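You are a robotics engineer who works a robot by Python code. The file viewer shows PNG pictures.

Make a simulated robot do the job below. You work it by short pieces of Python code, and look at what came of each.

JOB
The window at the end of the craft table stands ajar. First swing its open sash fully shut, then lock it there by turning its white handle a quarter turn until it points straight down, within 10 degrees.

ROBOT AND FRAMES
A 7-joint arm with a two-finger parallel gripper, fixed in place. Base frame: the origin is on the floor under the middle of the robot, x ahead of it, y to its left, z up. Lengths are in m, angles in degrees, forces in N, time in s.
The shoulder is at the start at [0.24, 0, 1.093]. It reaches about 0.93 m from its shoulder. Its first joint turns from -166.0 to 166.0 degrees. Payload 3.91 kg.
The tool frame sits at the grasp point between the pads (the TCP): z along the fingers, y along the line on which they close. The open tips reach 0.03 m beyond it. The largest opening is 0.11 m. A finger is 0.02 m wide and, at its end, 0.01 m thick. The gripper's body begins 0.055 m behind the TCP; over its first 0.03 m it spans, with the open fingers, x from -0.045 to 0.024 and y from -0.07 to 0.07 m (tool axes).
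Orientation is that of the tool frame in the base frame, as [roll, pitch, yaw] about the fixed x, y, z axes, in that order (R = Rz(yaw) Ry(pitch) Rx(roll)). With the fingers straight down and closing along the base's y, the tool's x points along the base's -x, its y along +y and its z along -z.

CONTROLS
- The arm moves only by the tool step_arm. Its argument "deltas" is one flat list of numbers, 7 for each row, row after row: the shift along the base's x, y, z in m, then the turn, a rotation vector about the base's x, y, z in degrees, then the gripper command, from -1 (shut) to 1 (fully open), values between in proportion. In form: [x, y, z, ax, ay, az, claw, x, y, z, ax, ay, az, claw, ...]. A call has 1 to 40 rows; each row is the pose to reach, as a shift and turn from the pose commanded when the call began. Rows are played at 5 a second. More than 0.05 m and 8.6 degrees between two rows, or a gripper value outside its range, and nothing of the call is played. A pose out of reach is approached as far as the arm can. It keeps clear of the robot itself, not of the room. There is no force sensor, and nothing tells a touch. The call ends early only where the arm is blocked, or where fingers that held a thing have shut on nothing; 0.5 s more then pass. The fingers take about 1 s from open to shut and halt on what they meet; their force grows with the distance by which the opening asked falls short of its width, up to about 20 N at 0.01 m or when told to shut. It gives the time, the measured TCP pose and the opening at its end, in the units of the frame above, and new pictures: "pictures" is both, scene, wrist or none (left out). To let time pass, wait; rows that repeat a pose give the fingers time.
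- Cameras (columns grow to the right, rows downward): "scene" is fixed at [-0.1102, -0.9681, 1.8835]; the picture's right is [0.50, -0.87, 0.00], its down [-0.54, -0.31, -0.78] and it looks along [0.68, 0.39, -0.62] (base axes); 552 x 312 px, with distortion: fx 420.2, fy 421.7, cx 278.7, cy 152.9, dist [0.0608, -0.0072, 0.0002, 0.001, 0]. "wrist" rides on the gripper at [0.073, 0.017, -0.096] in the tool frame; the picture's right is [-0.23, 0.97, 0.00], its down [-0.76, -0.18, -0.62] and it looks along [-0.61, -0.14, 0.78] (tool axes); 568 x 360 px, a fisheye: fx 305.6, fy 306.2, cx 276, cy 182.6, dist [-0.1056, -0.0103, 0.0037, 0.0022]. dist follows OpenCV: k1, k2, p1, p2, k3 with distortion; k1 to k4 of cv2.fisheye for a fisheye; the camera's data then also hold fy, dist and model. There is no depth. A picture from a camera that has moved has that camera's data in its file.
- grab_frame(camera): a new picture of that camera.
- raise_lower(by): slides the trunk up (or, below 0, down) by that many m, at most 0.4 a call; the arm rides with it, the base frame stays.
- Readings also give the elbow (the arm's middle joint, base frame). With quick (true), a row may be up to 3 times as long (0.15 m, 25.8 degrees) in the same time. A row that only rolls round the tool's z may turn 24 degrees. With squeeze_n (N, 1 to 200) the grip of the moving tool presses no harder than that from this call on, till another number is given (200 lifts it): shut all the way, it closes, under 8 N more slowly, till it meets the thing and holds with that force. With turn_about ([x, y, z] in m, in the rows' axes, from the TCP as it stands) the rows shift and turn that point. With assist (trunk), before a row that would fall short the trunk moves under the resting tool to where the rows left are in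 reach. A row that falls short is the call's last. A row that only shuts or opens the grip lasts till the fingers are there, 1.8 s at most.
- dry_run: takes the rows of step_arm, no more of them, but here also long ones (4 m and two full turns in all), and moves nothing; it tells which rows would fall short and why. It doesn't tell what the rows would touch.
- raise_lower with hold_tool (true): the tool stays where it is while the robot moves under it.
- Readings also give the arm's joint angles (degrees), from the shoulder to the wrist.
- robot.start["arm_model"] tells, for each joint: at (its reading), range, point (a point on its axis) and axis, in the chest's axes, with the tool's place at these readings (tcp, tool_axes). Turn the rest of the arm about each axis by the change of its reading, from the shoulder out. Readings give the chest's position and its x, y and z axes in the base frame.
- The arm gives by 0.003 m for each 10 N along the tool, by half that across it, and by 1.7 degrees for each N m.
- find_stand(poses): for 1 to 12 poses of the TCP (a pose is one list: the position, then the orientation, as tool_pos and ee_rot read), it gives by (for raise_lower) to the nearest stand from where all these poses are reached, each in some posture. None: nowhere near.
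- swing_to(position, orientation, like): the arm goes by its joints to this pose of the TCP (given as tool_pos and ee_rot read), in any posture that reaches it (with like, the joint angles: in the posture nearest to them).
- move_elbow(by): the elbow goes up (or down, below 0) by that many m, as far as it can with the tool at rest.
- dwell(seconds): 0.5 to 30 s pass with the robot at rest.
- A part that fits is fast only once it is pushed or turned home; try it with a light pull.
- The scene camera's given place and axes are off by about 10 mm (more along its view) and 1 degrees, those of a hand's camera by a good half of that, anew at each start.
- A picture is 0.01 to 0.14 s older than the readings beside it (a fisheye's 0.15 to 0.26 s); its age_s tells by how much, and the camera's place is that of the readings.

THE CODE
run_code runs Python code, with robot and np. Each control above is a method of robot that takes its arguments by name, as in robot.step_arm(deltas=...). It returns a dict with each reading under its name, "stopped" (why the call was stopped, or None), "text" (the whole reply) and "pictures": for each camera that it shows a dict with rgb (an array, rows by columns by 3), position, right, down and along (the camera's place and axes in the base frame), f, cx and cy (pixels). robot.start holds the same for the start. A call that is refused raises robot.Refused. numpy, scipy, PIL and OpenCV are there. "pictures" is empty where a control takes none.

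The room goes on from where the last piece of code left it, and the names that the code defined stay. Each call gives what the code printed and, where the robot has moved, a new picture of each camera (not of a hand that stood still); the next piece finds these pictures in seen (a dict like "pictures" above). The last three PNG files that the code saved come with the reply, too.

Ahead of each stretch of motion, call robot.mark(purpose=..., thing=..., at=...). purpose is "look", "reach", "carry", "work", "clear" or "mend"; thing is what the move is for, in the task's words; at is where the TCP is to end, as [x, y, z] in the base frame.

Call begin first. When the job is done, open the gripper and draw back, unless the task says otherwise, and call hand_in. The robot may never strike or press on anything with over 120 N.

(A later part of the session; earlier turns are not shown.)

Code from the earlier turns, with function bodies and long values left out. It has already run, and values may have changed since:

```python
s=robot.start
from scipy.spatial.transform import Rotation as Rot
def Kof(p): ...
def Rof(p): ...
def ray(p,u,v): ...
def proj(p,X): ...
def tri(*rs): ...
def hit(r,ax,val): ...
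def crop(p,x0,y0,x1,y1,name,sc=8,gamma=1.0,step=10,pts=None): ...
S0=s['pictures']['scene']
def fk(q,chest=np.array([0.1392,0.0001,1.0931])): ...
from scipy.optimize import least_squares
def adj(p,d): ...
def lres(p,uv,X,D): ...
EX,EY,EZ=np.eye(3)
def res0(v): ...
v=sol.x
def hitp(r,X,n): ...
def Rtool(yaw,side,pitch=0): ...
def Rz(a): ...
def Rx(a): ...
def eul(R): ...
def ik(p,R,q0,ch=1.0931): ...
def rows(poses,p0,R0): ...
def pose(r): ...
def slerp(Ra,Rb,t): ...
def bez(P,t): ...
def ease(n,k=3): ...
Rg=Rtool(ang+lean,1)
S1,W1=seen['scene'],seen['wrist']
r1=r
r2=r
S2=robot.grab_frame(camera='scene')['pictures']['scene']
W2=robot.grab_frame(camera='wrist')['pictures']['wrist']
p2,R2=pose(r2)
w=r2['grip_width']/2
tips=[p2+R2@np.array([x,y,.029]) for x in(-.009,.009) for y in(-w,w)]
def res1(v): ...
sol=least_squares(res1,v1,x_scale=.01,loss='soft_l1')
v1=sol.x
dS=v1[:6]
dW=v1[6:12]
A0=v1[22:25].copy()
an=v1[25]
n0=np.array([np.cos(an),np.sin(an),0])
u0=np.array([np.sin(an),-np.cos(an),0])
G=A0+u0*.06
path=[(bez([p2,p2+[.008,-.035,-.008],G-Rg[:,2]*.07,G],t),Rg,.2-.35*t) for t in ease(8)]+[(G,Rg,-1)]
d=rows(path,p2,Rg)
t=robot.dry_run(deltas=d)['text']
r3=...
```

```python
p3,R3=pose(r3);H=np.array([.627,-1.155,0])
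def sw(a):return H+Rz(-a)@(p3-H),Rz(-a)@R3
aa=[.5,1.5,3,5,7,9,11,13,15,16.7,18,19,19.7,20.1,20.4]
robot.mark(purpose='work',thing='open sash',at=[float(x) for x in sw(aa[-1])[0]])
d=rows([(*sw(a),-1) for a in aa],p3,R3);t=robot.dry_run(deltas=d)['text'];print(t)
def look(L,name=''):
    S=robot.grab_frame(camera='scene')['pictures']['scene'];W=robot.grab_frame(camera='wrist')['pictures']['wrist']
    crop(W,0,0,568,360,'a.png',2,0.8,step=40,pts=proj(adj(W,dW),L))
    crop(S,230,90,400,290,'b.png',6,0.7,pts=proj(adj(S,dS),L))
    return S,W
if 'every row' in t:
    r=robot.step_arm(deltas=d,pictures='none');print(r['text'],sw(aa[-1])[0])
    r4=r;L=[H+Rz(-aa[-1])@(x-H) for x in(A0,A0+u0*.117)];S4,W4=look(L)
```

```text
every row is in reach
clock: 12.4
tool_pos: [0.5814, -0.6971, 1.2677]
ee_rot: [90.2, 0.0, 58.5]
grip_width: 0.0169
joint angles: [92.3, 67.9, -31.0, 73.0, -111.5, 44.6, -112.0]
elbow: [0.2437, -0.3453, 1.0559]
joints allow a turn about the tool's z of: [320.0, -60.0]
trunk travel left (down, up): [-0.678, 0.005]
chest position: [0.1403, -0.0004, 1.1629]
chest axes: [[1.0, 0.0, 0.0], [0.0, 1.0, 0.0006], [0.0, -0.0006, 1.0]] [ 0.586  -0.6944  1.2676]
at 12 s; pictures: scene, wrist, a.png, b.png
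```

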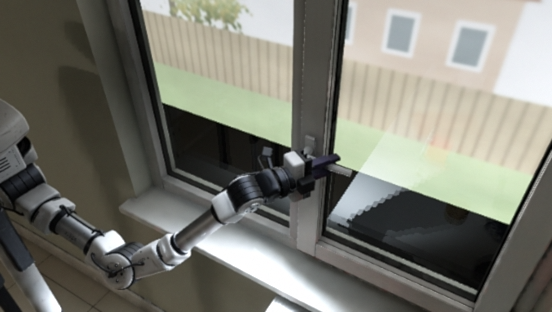

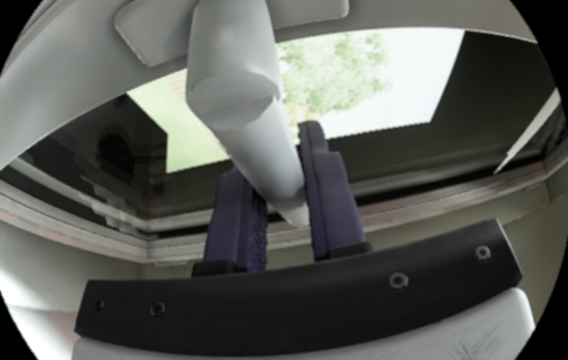

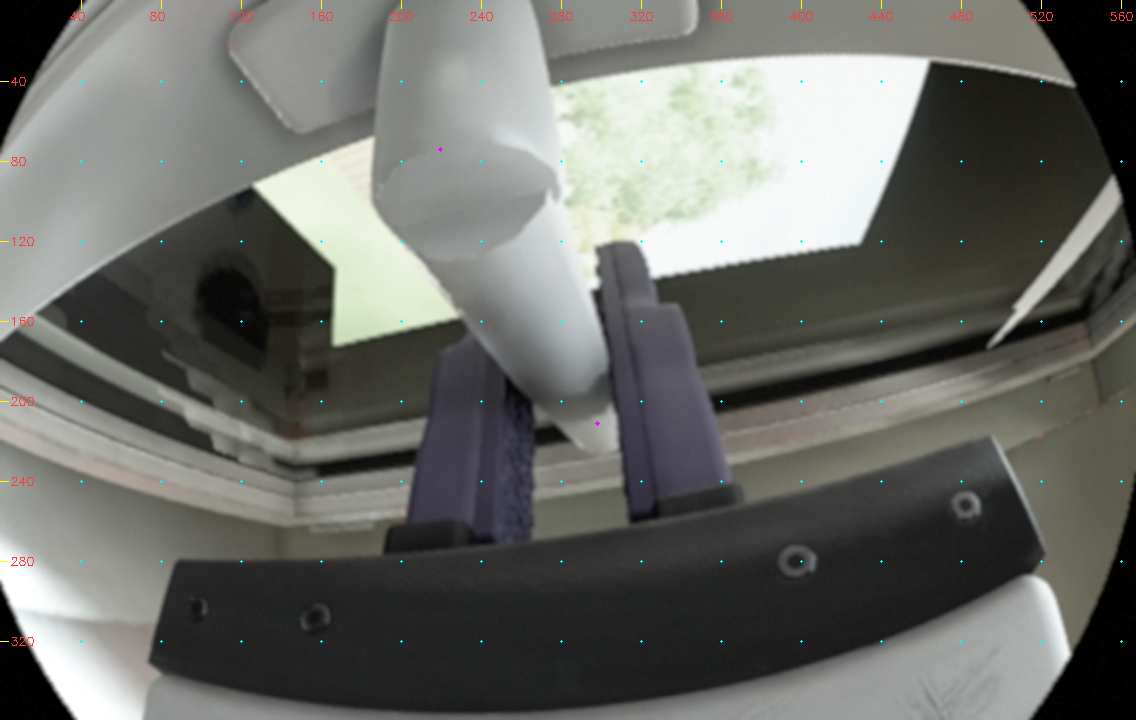

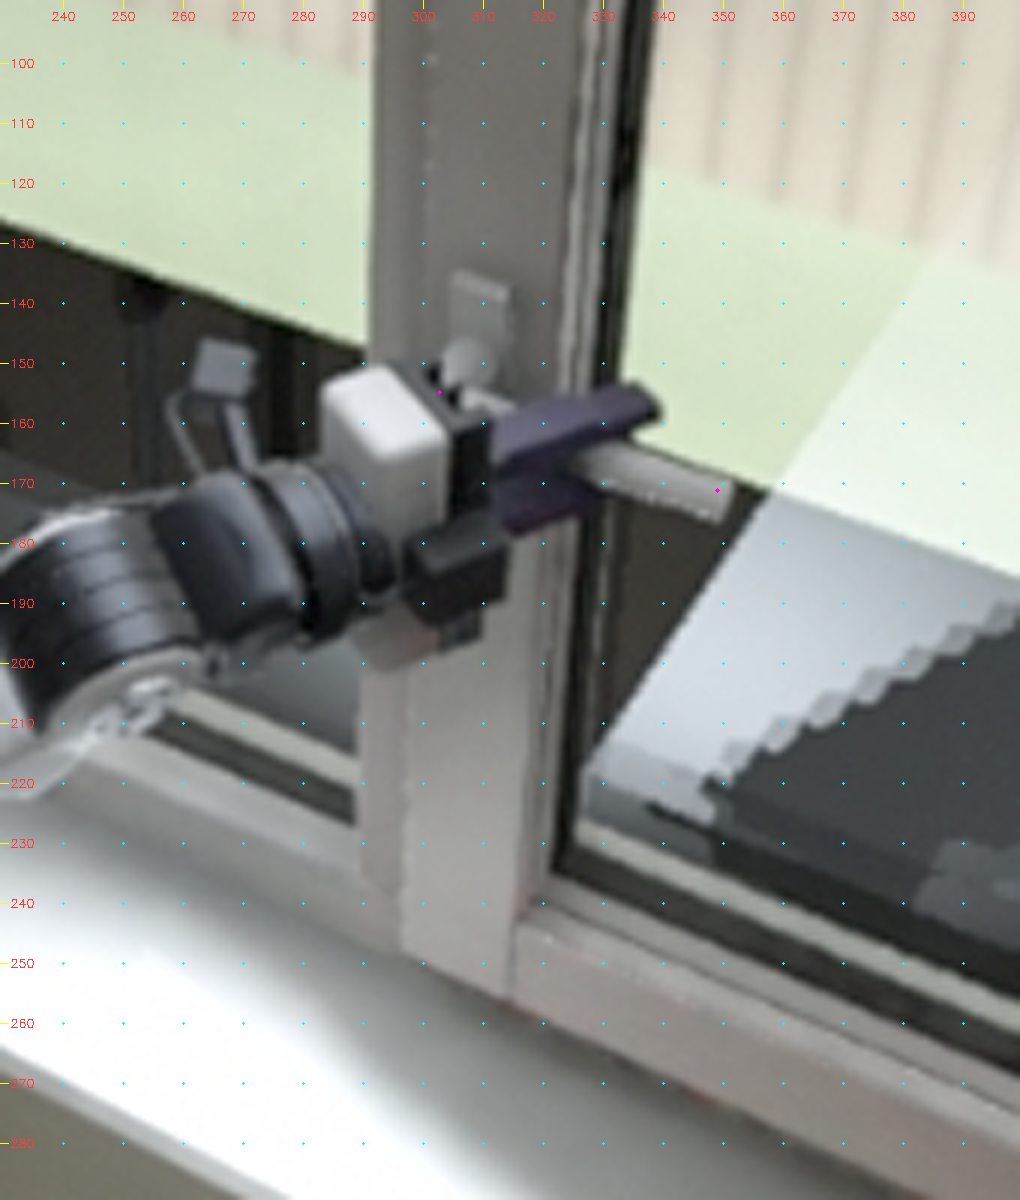

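```python
from scipy.ndimage import map_coordinates,gaussian_filter
def edge(p,a,b,sign,half=2.5,n=60,mode='grad'):
    g=gaussian_filter(p['rgb'].astype(float).mean(2),.6);a=np.array(a,float);b=np.array(b,float)
    t=(b-a)/np.linalg.norm(b-a);nn=np.array([-t[1],t[0]]);out=[];ss=np.arange(-half,half+.01,.05)
    for f in np.linspace(0,1,n):
        c=a+(b-a)*f;P=c+ss[:,None]*nn;val=map_coordinates(g,[P[:,1],P[:,0]],order=3,mode='nearest')
        sc=np.gradient(val)*sign if mode=='grad' else val*sign
        out.append(P[np.argmax(sc)])
    return np.array(out)
def linefit(p,pts,z):
    q=adj(p,dS);X=np.array([hit(ray(q,*u),2,z) for u in pts])
    f=least_squares(lambda c:(c[0]*(X[:,1]+.63)+c[1]-X[:,0])*1000,[0,.6],loss='cauchy',f_scale=.7)
    return round(float(-np.degrees(np.arctan(f.x[0]))),2),round(float(f.x[1]),4),round(float(np.median(abs(f.fun))),2)
print('frame outer',linefit(S0,edge(S0,(320,229.5),(460,289.5),1),.8846),linefit(S2,edge(S2,(320,229.5),(460,289.5),1),.8846))
print('fixed glass',linefit(S0,edge(S0,(172,176.5),(268,218.5),1),.8846))
print('sash open',linefit(S2,edge(S2,(360,290),(462,307),1),.929))
crop(S4,290,200,500,312,'a.png',7,0.7)
```

```text
frame outer (-0.26, 0.7142, 0.22) (-0.25, 0.7141, 0.23)
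fixed glass (-0.36, 0.6709, 0.17)
sash open (19.61, 0.4728, 0.16)
at 12 s; pictures: a.png
```

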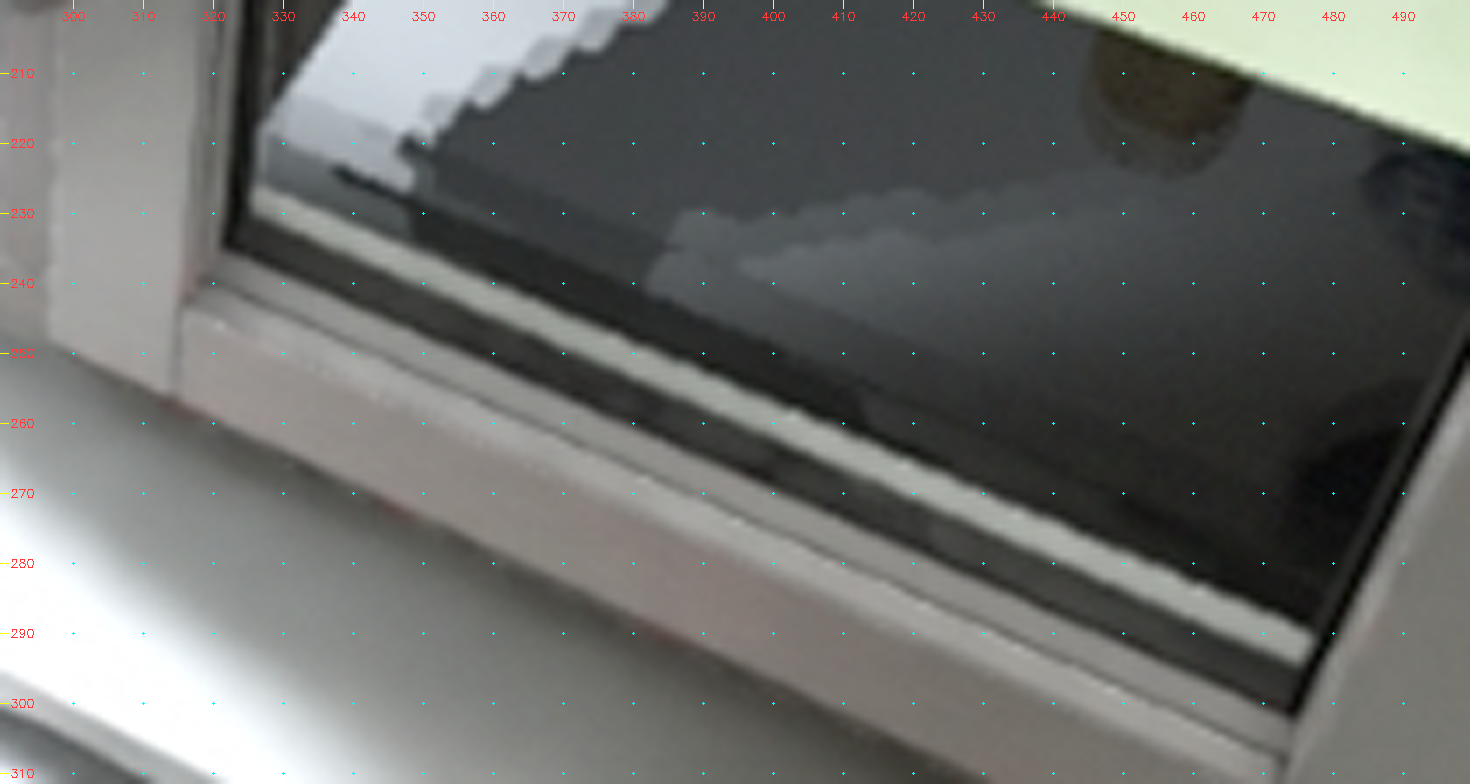

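```python
def sashang(S):
    return [linefit(S,edge(S,a,b,sg,half=2),.929) for a,b,sg in [((326,237),(468,299.5),1),((352,235),(472,288),1),((330,232),(470,292.5),-1)]]
print(sashang(S4),sashang(seen['scene']))
```

```text
[(-0.4, 0.66, 0.18), (-0.32, 0.7, 0.29), (-0.36, 0.6844, 0.26)] [(-0.4, 0.66, 0.14), (-0.32, 0.7, 0.28), (-0.37, 0.6845, 0.18)]
at 12 s; pictures: none, as the robot has not moved
```

```python
p4,R4=pose(r4);Ac=p4+R4@R3.T@(A0-p3);Ac[2]=1.268;print(Ac,p4-Ac)
axs=Rz(-.3)@EX
def tn(a):
    Q=Rot.from_rotvec(axs*a,degrees=True).as_matrix();return Ac+Q@(p4-Ac),Q@R4
tt=[2,6,12,19,26,33,40,47,54,61,68,75,81,86,89,90.5]
robot.mark(purpose='work',thing='white handle',at=[float(x) for x in tn(tt[-1])[0]])
d=rows([(*tn(a),-1) for a in tt],p4,R4);t=robot.dry_run(deltas=d)['text'];print(t)
if 'every row' in t:
    r=robot.step_arm(deltas=d,pictures='none');print(r['text'],tn(tt[-1])[0],eul(tn(tt[-1])[1]))
    r5=r;print(Rot.from_matrix(pose(r)[1]@R4.T).as_rotvec(degrees=True));S5,W5=look([Ac,Ac-EZ*.117])
```

```text
[ 0.5793 -0.6355  1.268 ] [ 0.0021 -0.0616 -0.0003]
every row is in reach
clock: 16.1
tool_pos: [0.584, -0.652, 1.2521]
ee_rot: [142.4, -53.9, 32.2]
grip_width: 0.0716
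joint angles: [88.5, 80.5, -27.9, 58.1, -102.9, 80.3, -57.2]
elbow: [0.2663, -0.3619, 1.134]
joints allow a turn about the tool's z of: [230.0, -110.0]
trunk travel left (down, up): [-0.678, 0.005]
chest position: [0.1402, 0.0003, 1.162]
chest axes: [[1.0, 0.0, 0.0001], [0.0, 1.0, -0.0002], [-0.0001, 0.0002, 1.0]]
stopped in row 14: the arm was blocked; the commanded pose is now the measured one [ 0.5817 -0.6347  1.2064] [np.float64(-178.8348661544107), np.float64(-58.796397858411474), np.float64(-1.1255305203179733)]
[68.8277 -0.8571  1.4666]
at 16 s; pictures: scene, wrist, a.png, b.png
```

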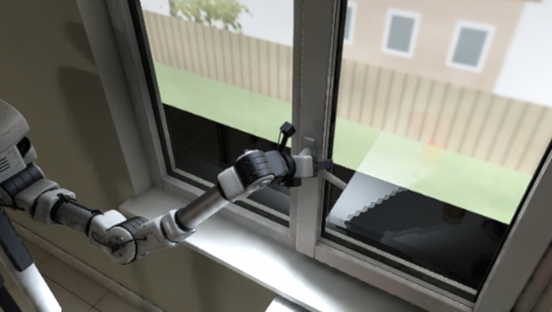

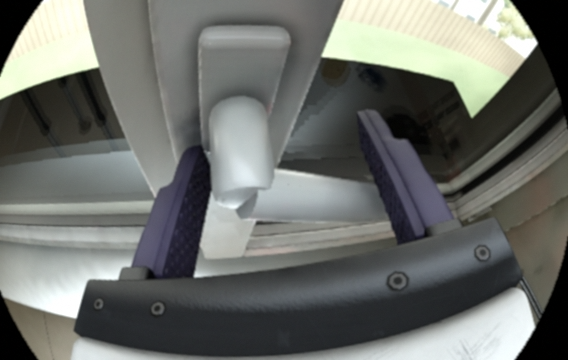

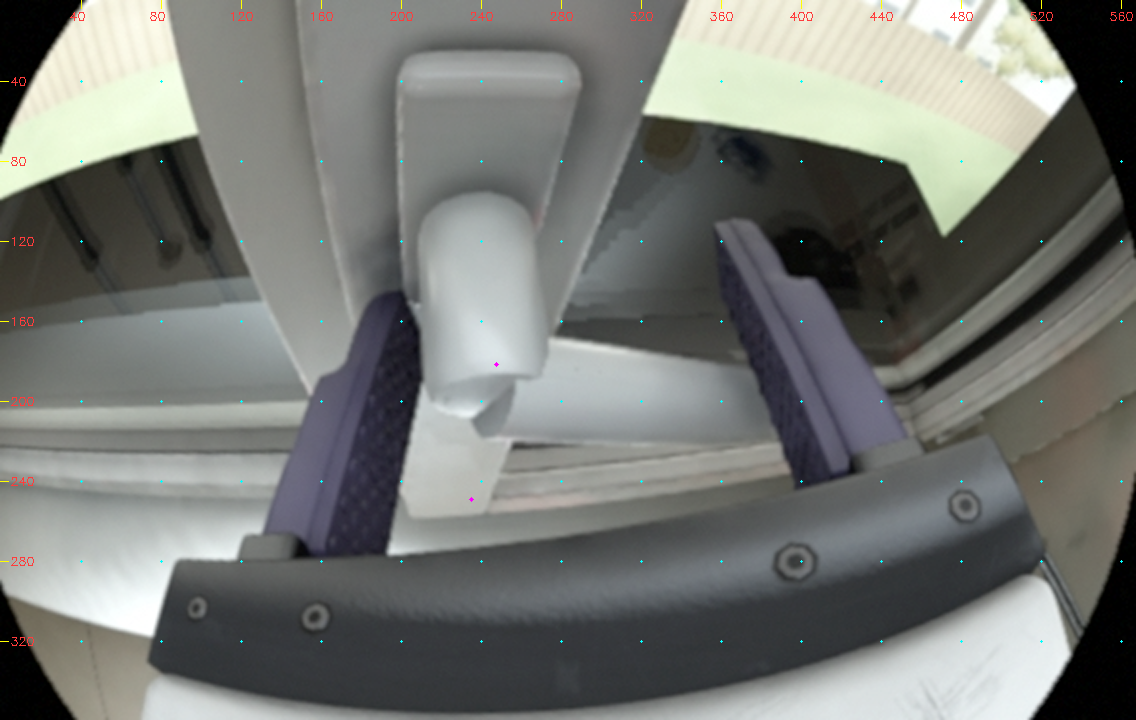

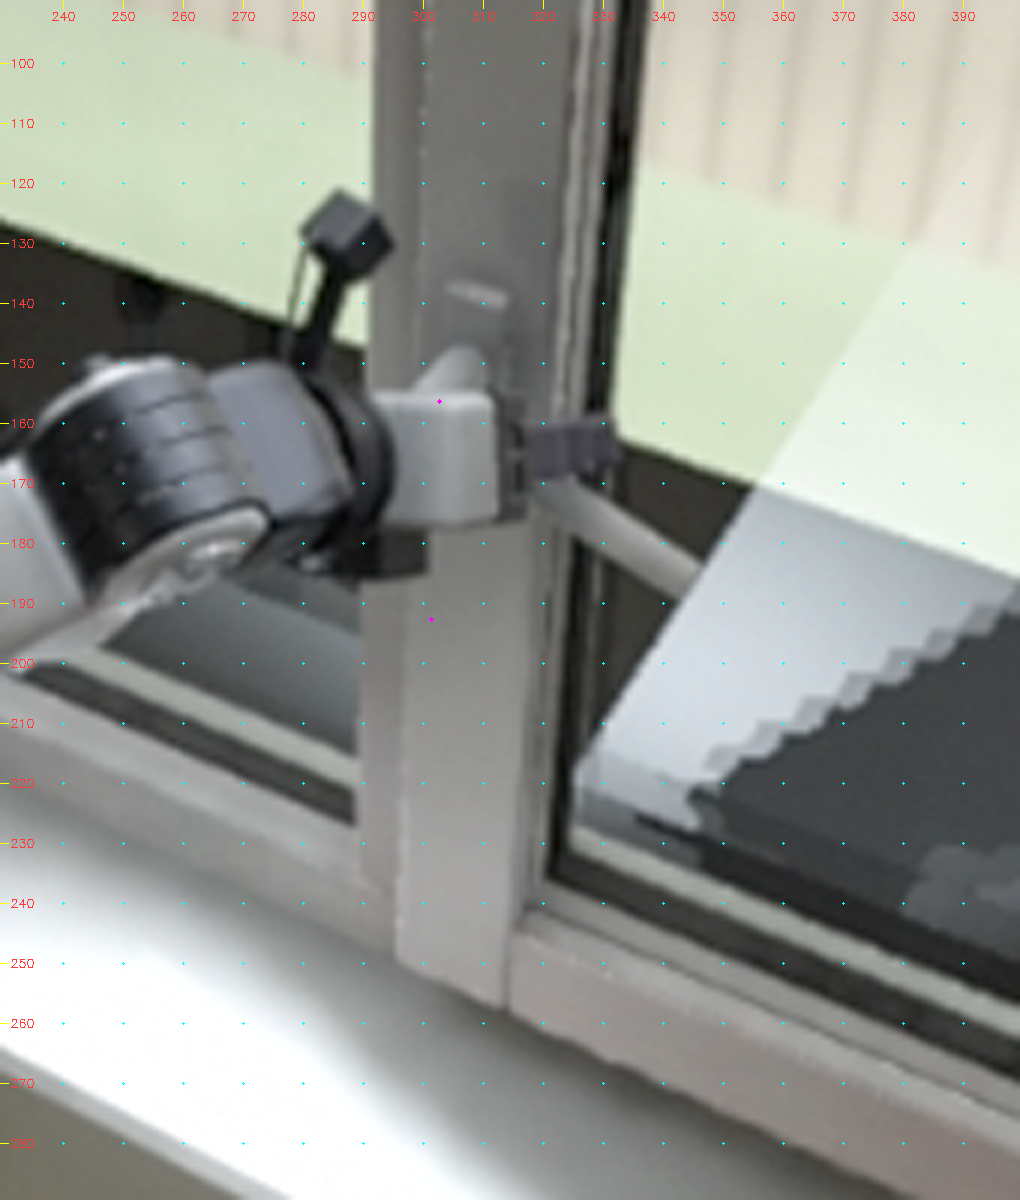

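```python
print(sashang(S5),sashang(seen['scene']))
q=adj(S5,dS)
for uv in [(325,175),(343,186)]:
    X=hit(ray(q,*uv),0,.576);print(X,np.degrees(np.arctan2(Ac[2]-X[2],Ac[1]-X[1])))
q=adj(W5,dW)
for uv in [(375,201),(290,193),(241,193)]:
    X=hit(ray(q,*uv),0,.576);print(X,np.degrees(np.arctan2(Ac[2]-X[2],Ac[1]-X[1])))
print(hit(ray(q,241,193),2,1.268))
crop(S2,295,115,335,160,'a.png',16,0.7,step=5)
crop(W5,140,10,420,270,'b.png',4,0.8,step=20)
crop(W2,60,0,560,90,'c.png',3,0.8,step=20)
print('keeper',hit(ray(adj(S2,dS),311.5,133),1,-.617),hit(ray(adj(S2,dS),311.5,145),1,-.617))
```

```text
[(0.19, 0.6546, 0.21), (0.05, 0.6959, 0.33), (0.22, 0.6791, 0.15)] [(0.19, 0.6546, 0.2), (0.05, 0.696, 0.34), (0.22, 0.6791, 0.18)]
[ 0.576  -0.6962  1.2393] 25.300787541733843
[ 0.576  -0.7426  1.2262] 21.352094132857975
[ 0.576  -0.69    1.2482] 19.940718725733444
[ 0.576  -0.6494  1.2644] 14.527613240603232
[ 0.576  -0.6332  1.2668] 153.40320003245762
[ 0.5756 -0.6331  1.268 ]
keeper [ 0.6602 -0.617   1.2784] [ 0.664  -0.617   1.2387]
at 16 s; pictures: a.png, b.png, c.png
```

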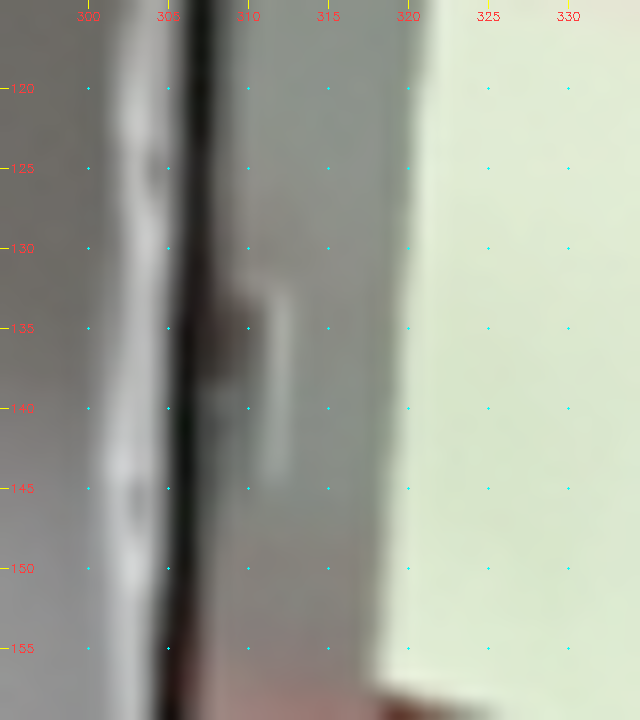

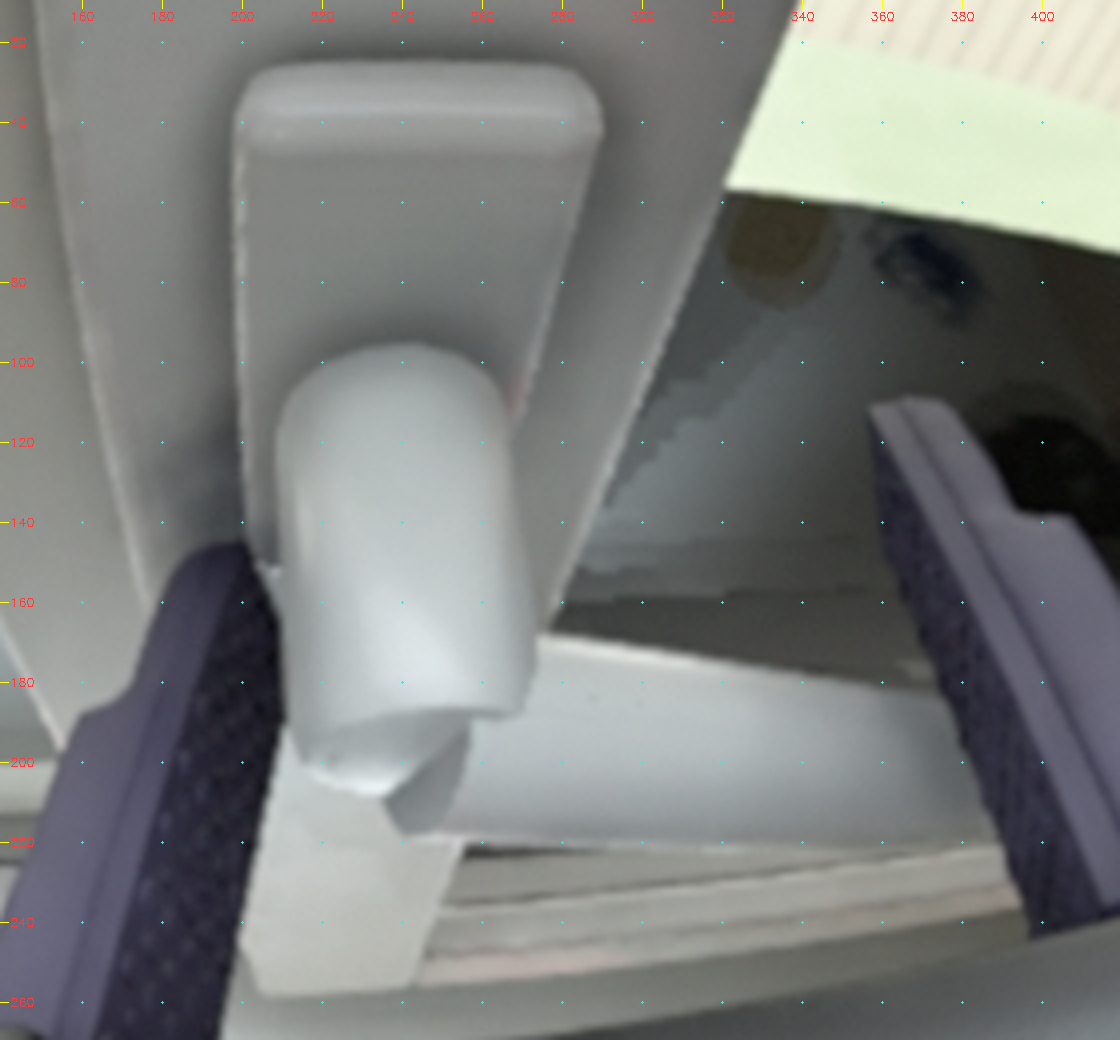

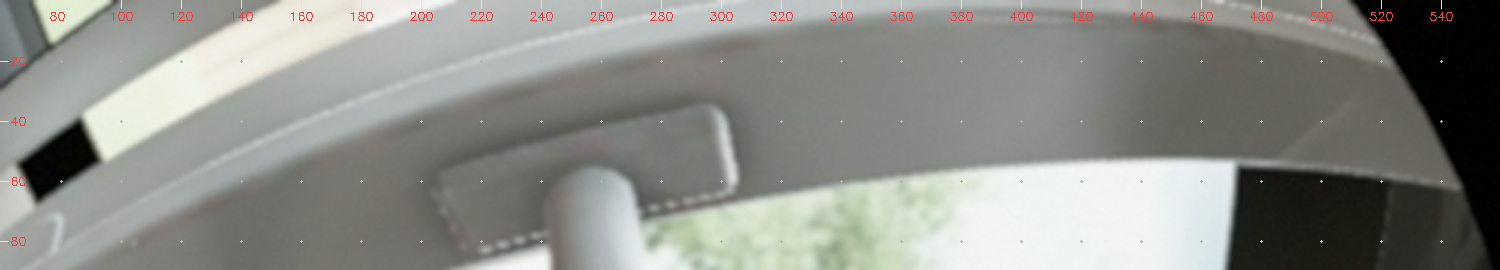

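```python
p5,R5=pose(r5);qw=adj(W5,dW);qs=adj(S5,dS)
def ldist(p,uv,X,D):
    o,d=ray(p,*uv);n=np.cross(d,D);return abs((X-o)@n)/np.linalg.norm(n)
def udir(a):return Rz(-.3)@Rx(a)@-EY
def f(c):
    A=c[:3];u=udir(c[3]);r=[]
    r+=[(ldist(qw,uv,A,u)-.0088)*2000 for uv in [(280,168.5),(374,182.5),(260,219.5),(385,221)]]
    r+=[(ldist(qw,uv,A,EX)-c[4])*2000 for uv in [(208.5,125),(211.5,185),(266.5,120),(273.5,170)]]
    r+=[ldist(qs,uv,A,u)*700 for uv in [(326,174.5),(343,186)]]
    r+=[(A[0]-.574)*1000,(A[2]-1.2685)*1000]
    return r
o=least_squares(f,[.574,-.634,1.268,21,.0105],x_scale=[.001,.001,.001,1,.001]);print(o.x,np.round(o.fun,1))
A5=np.array([.5745,-.634,1.2685]);a5=o.x[3]
def clear(p,R,w,A,a):
    g=np.array([(x,sg*(w/2+y),z) for sg in(-1,1) for x in np.linspace(-.01,.01,5) for y in(0,.01) for z in np.linspace(-.055,.03,35)]);P=p+g@R.T;u=udir(a);D=P-A
    lev=np.linalg.norm(D-np.clip(D@u,0,.118)[:,None]*u,axis=1)-.0088
    neck=np.linalg.norm(D-np.clip(D@EX,0,.04)[:,None]*EX,axis=1)-.0105
    pl=np.linalg.norm(np.maximum(abs(D-[.04,0,0])-[.008,.014,.034],0),axis=1)
    h=len(P)//2
    return np.round(np.array([lev[:h].min(),lev[h:].min(),neck.min(),pl.min(),.045-D[:,0].max()])*1000,1)
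print('now',clear(p5,R5,.0716,A5,a5))
Rb=Rtool(-30.3,1);G6=A5+udir(a5)*.08;R6=Rx(a5)@Rb
path=[]
for t in ease(10):
    w=.0716+.012*min(1,t*8)-.04*max(0,(t-.4)/.6)
    p=bez([p5,p5+[-.016,-.012,-.003],G6+[-.012,.012,.003],G6],t);R=slerp(R5,R6,t);path.append((p,R,w/.055-1));print(p,round(w,3),clear(p,R,w,A5,a5),clear(p,R,.0716,A5,a5))
print(robot.dry_run(deltas=rows(path,p5,R5))['text'])
```

```text
[ 0.576  -0.6338  1.2683 20.7207  0.01  ] [-0.7 -0.8 -0.7 -2.   0.5 -0.5 -0.2  0.2  0.7  0.2  2.  -0.2]
now [16.4  1.  14.7  0.   4.3]
[ 0.5821 -0.6536  1.2517] 0.076 [18.3  2.7 16.6  0.3  6.2] [16.3  1.4 14.6  0.1  6.2]
[ 0.5785 -0.6574  1.2509] 0.084 [22.2  6.8 20.5  6.2  9.8] [16.7  2.6 15.   3.7  9.8]
[ 0.574  -0.6643  1.2494] 0.084 [23.8  9.9 22.1 12.7 14.3] [19.1  5.3 17.4  9.7 14.4]
[ 0.5707 -0.6721  1.2478] 0.084 [27.1 13.8 26.3 18.5 17.7] [22.1  8.8 22.4 15.1 17.7]
[ 0.5686 -0.6804  1.2461] 0.077 [26.5 15.2 30.7 23.1 19.9] [24.1 12.8 29.4 22.3 19.9]
[ 0.5677 -0.6887  1.2445] 0.069 [24.  15.6 36.7 31.5 20.7] [25.4 17.  37.3 31.6 20.7]
[ 0.5683 -0.6966  1.2429] 0.06 [20.6 15.6 43.1 40.7 20.2] [26.1 21.1 45.2 40.6 20.2]
[ 0.5704 -0.7034  1.2414] 0.052 [16.7 14.8 48.7 48.5 18.1] [26.5 24.6 52.6 48.5 18.1]
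[ 0.5727 -0.7072  1.2406] 0.046 [14.2 13.7 51.6 52.4 15.8] [26.8 26.3 56.8 52.7 15.8]
[ 0.5741 -0.7088  1.2402] 0.044 [13.  13.  52.7 53.9 14.4] [27.  27.  58.7 54.5 14.4]
every row is in reach
at 16 s; pictures: scene, wrist
```

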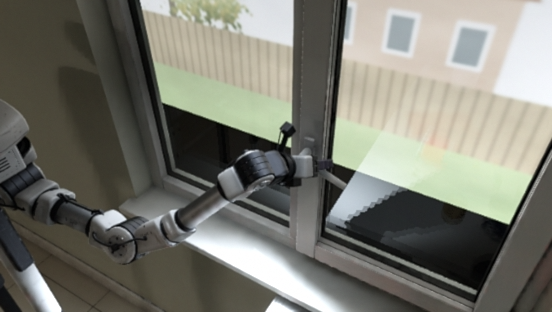

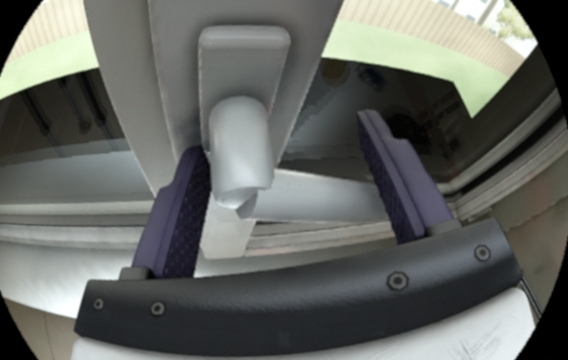

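```python
robot.mark(purpose='mend',thing='white handle',at=[float(x) for x in G6])
full=[(p5,R5,.084/.055-1),(path[0][0],path[0][1],.084/.055-1)]+path[1:]+[(G6,R6,-1)]
r=robot.step_arm(deltas=rows(full,p5,R5),pictures='none');print(r['text'],G6,eul(R6))
r6=r;S6,W6=look([A5,A5+udir(a5)*.117]);print(sashang(S6))
```

```text
clock: 20.2
tool_pos: [0.5743, -0.7115, 1.24]
ee_rot: [100.0, -19.7, 57.4]
grip_width: 0.0168
joint angles: [91.6, 70.9, -30.0, 66.0, -109.3, 53.6, -96.7]
elbow: [0.247, -0.3519, 1.0745]
joints allow a turn about the tool's z of: [300.0, -70.0]
trunk travel left (down, up): [-0.678, 0.005]
chest position: [0.14, 0.0001, 1.1622]
chest axes: [[1.0, 0.0, 0.0004], [0.0, 1.0, 0.0], [-0.0004, 0.0, 1.0]] [ 0.5741 -0.7088  1.2402] [np.float64(100.8051667967113), np.float64(-17.78708633480505), np.float64(58.004298396721246)]
[(0.18, 0.6547, 0.18), (0.04, 0.696, 0.35), (0.21, 0.6792, 0.2)]
at 20 s; pictures: scene, wrist, a.png, b.png
```

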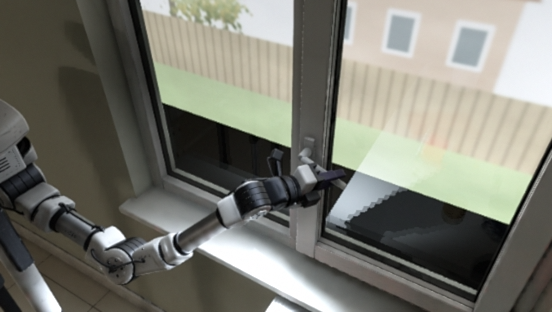

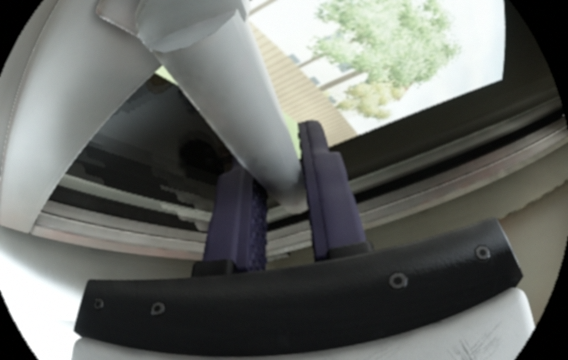

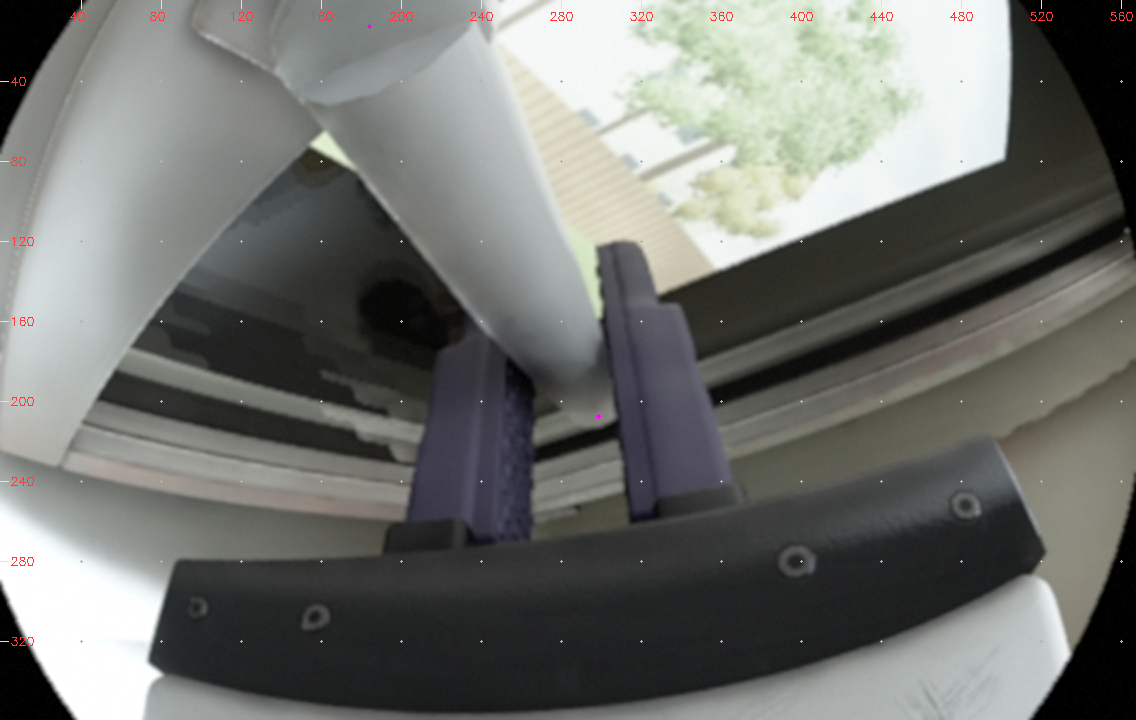

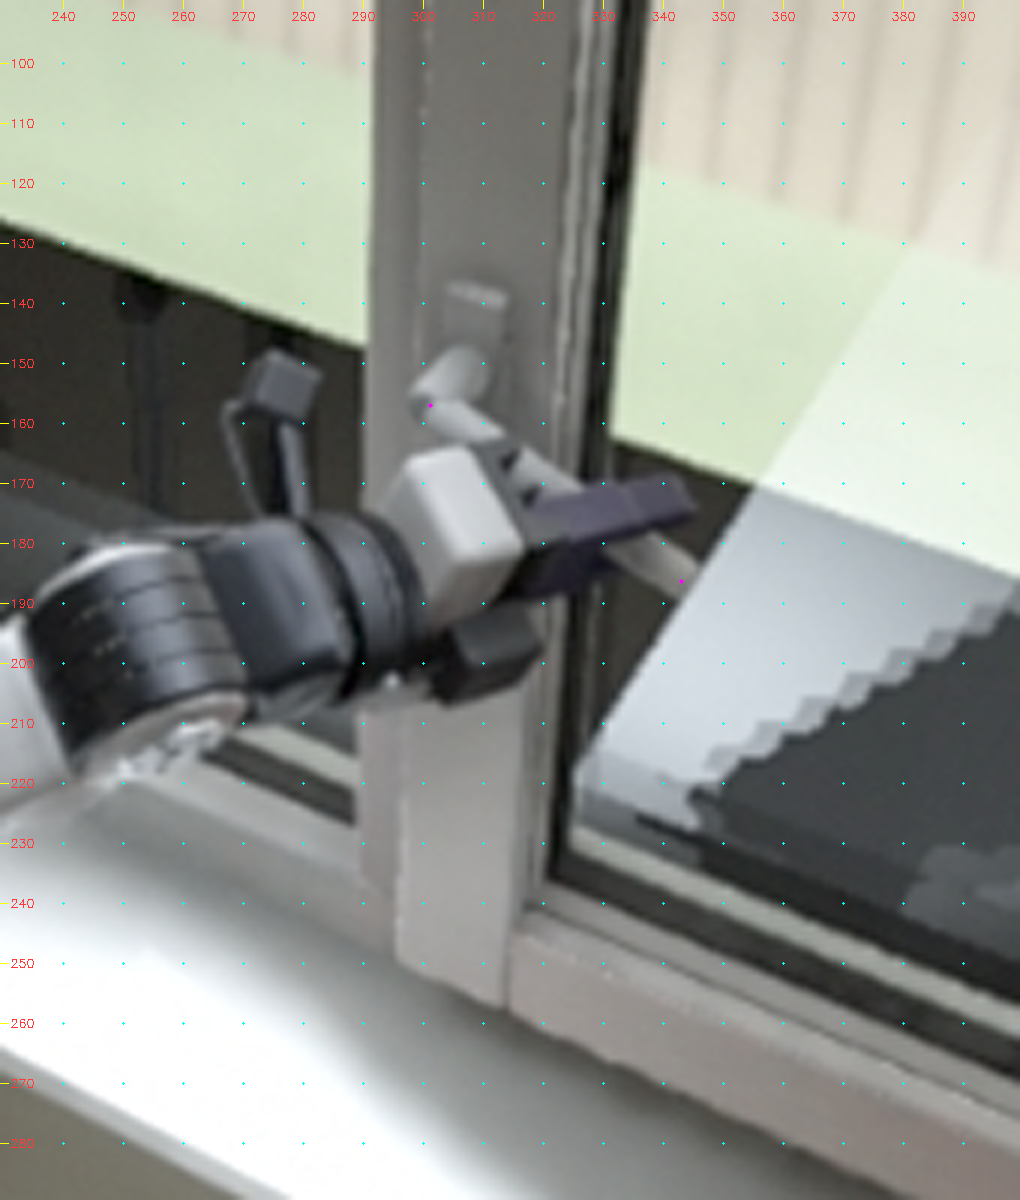

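```python
p6,R6m=pose(r6)
def st(a,push,rad=0):
    Q=Rot.from_rotvec(axs*(a-a5),degrees=True).as_matrix();return A5+Q@(p6-A5)+axs*push+udir(a)*rad,Q@R6m
seq=[(17,.001,0),(13,.004,0),(12,.008,.0005),(12,.011,.001),(12,.013,.0015)]
robot.mark(purpose='mend',thing='open sash',at=[float(x) for x in st(*seq[-1])[0]])
r=robot.step_arm(deltas=rows([(*st(*x),-1) for x in seq],p6,R6m),pictures='none');cur=seq[-1];print(r['text'],st(*cur)[0],eul(st(*cur)[1]))
r7=r;S7,W7=look([A5+EX*.005,A5+EX*.005+udir(12)*.117]);print(sashang(S7))
```

```text
clock: 21.4
tool_pos: [0.581, -0.7131, 1.2392]
ee_rot: [97.4, -13.6, 58.5]
grip_width: 0.0188
joint angles: [90.4, 69.9, -28.9, 66.0, -110.1, 51.2, -103.4]
elbow: [0.2578, -0.3487, 1.064]
joints allow a turn about the tool's z of: [310.0, -70.0]
trunk travel left (down, up): [-0.678, 0.005]
chest position: [0.1404, 0.0012, 1.1624]
chest axes: [[1.0, 0.0, 0.0007], [0.0, 1.0, -0.0004], [-0.0007, 0.0004, 1.0]] [ 0.5873 -0.7165  1.2518] [np.float64(95.24403334792578), np.float64(-12.271357161316368), np.float64(58.71323300308356)]
[(-0.4, 0.66, 0.16), (-0.32, 0.7, 0.28), (-0.36, 0.6845, 0.25)]
at 21 s; pictures: scene, wrist, a.png, b.png
```

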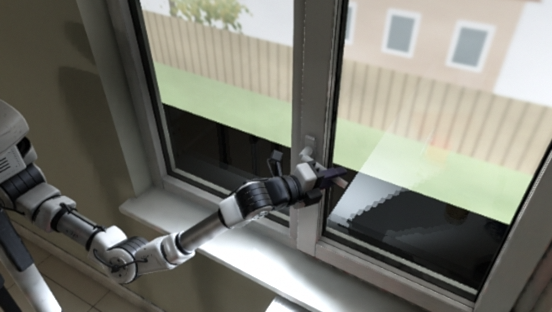

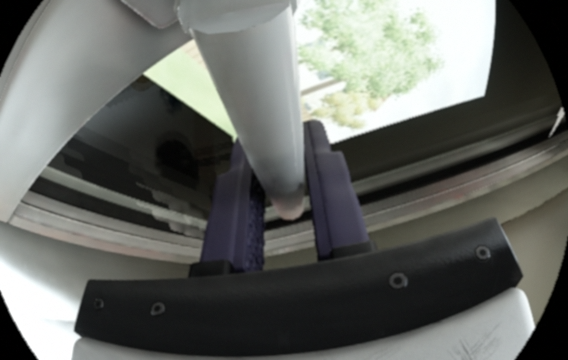

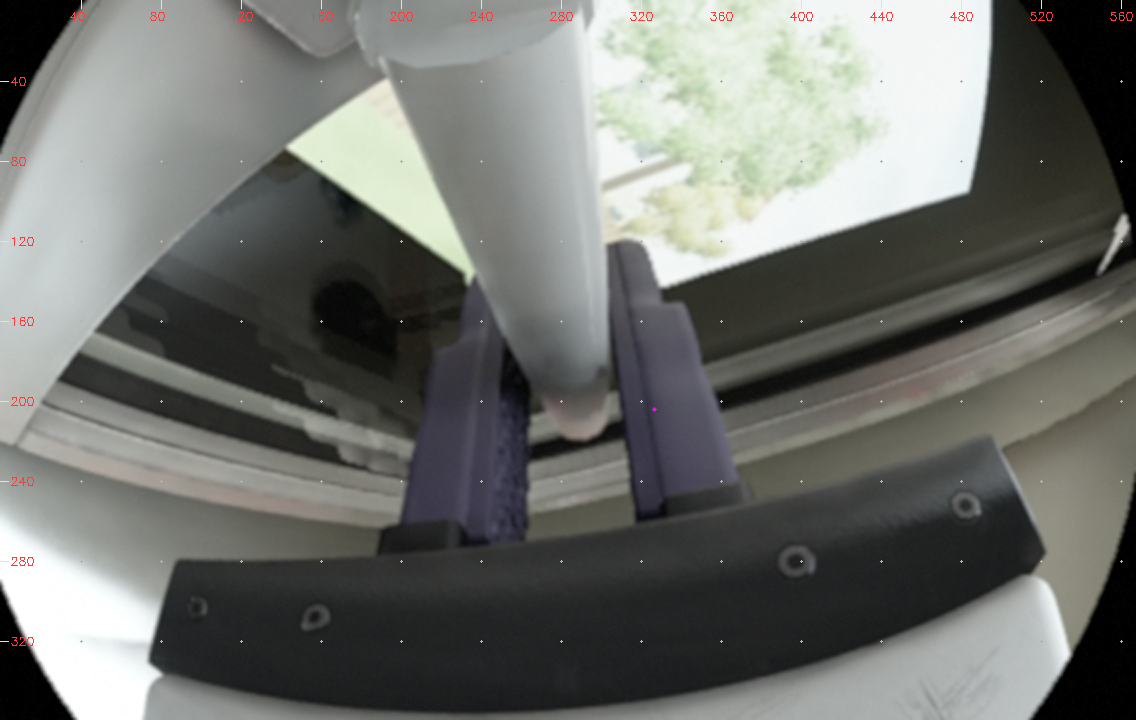

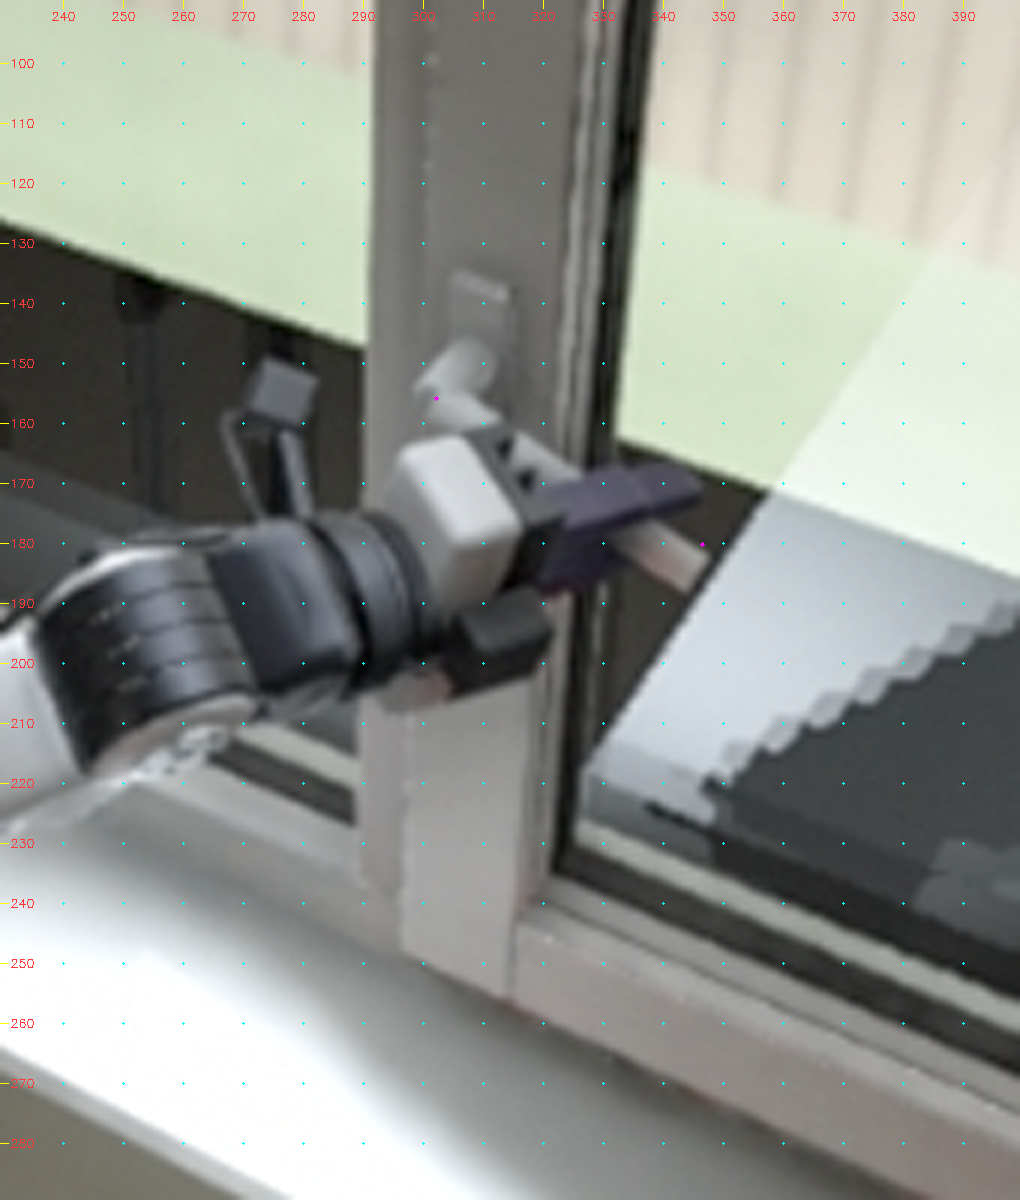

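```python
for nm,rr in [('r1',r1),('r2',r2),('r3',r3),('r4',r4),('r5',r5),('r6',r6),('r7',r7)]:
    a,b,_=fk(rr['joint angles'],np.array([.1403,0,1.1623]));p,R=pose(rr)
    print(nm,(p-a)*1000,Rot.from_matrix(R@b.T).as_rotvec(degrees=True))
p7,R7=pose(r7)
pc,Rc=st(*cur);pc2=pc+G6-p6;Rc2=Rot.from_rotvec(axs*(12-a5),degrees=True).as_matrix()@R6
print('r6 err',(p6-G6)*1000,Rot.from_matrix(R6m@R6.T).as_rotvec(degrees=True))
print('r7 err',(p7-pc)*1000,Rot.from_matrix(R7@Rc.T).as_rotvec(degrees=True))
q6=np.array(r6['joint angles']);q7=np.array(r7['joint angles'])
a,b,_=fk(q6,np.array([.1392,0,1.1623]))
qc,e=ik(a+pc-p6,Rc@R6m.T@b,q6,1.1623);print(qc,q7-qc)
def jac(q):
    a,b,_=fk(q);J=[]
    for i in range(7):
        qq=np.array(q,float);qq[i]+=.01;a2,b2,_=fk(qq);J.append(np.r_[a2-a,Rot.from_matrix(b2@b.T).as_rotvec()]/np.radians(.01))
    return np.array(J).T
print(jac(q7))
for q in(s['joint angles'],q7):
    J=jac(q)[:3];print(J@J.T)
crop(W6,140,0,400,280,'a.png',4,0.6,step=20);crop(W7,140,0,400,280,'b.png',4,0.6,step=20,pts=proj(adj(W7,dW),[A5+EX*.0053+udir(a5)*t for t in np.linspace(0,.117,10)]))
```

```text
r1 [-0.2785 -0.2021  0.4989] [-0.1482 -0.0685 -0.0024]
r2 [-0.9462  0.2184 -0.1585] [-0.1197 -0.0915  0.1345]
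r3 [-1.3231 -0.1664 -0.4649] [-0.0824 -0.0413 -0.0167]
r4 [-0.2589 -1.1095  0.3253] [-0.0118  0.1283  0.1171]
r5 [-0.9931 -0.2183  0.1447] [0.1664 0.0388 0.1767]
r6 [-0.6072 -0.2352  1.0476] [ 0.1978 -0.0375 -0.0773]
r7 [-0.7472  0.1815 -0.3282] [0.0348 0.1371 0.0433]
r6 err [ 0.1918 -2.6757 -0.1949] [ 1.2095 -1.6666 -0.863 ]
r7 err [ -6.2742   3.3604 -12.568 ] [2.2286 1.1017 0.2694]
[  90.059    71.0449  -29.7405   64.7012 -108.7284   48.5291 -105.3639] [ 0.341  -1.1449  0.8405  1.2988 -1.3716  2.6709  1.9639]
[[-0.7133  0.0005 -0.3177  0.1379  0.0784  0.027   0.    ]
 [-0.3414  0.0773 -0.1168  0.2991  0.119   0.0923 -0.    ]
 [ 0.      0.7109  0.3253  0.3717  0.0724 -0.181   0.0001]
 [ 0.     -1.     -0.0066 -0.8766  0.437   0.4907  0.8613]
 [ 0.      0.007  -0.9391 -0.16   -0.6598  0.7444 -0.4931]
 [-1.      0.     -0.3437  0.4539  0.6113  0.4528 -0.1228]]
[[0.089  0.0373 0.0039]
 [0.0373 0.2225 0.0298]
 [0.0039 0.0298 0.161 ]]
[[ 0.6356  0.3337 -0.0509]
 [ 0.3337  0.2483  0.1201]
 [-0.0509  0.1201  0.7874]]
at 21 s; pictures: a.png, b.png
```

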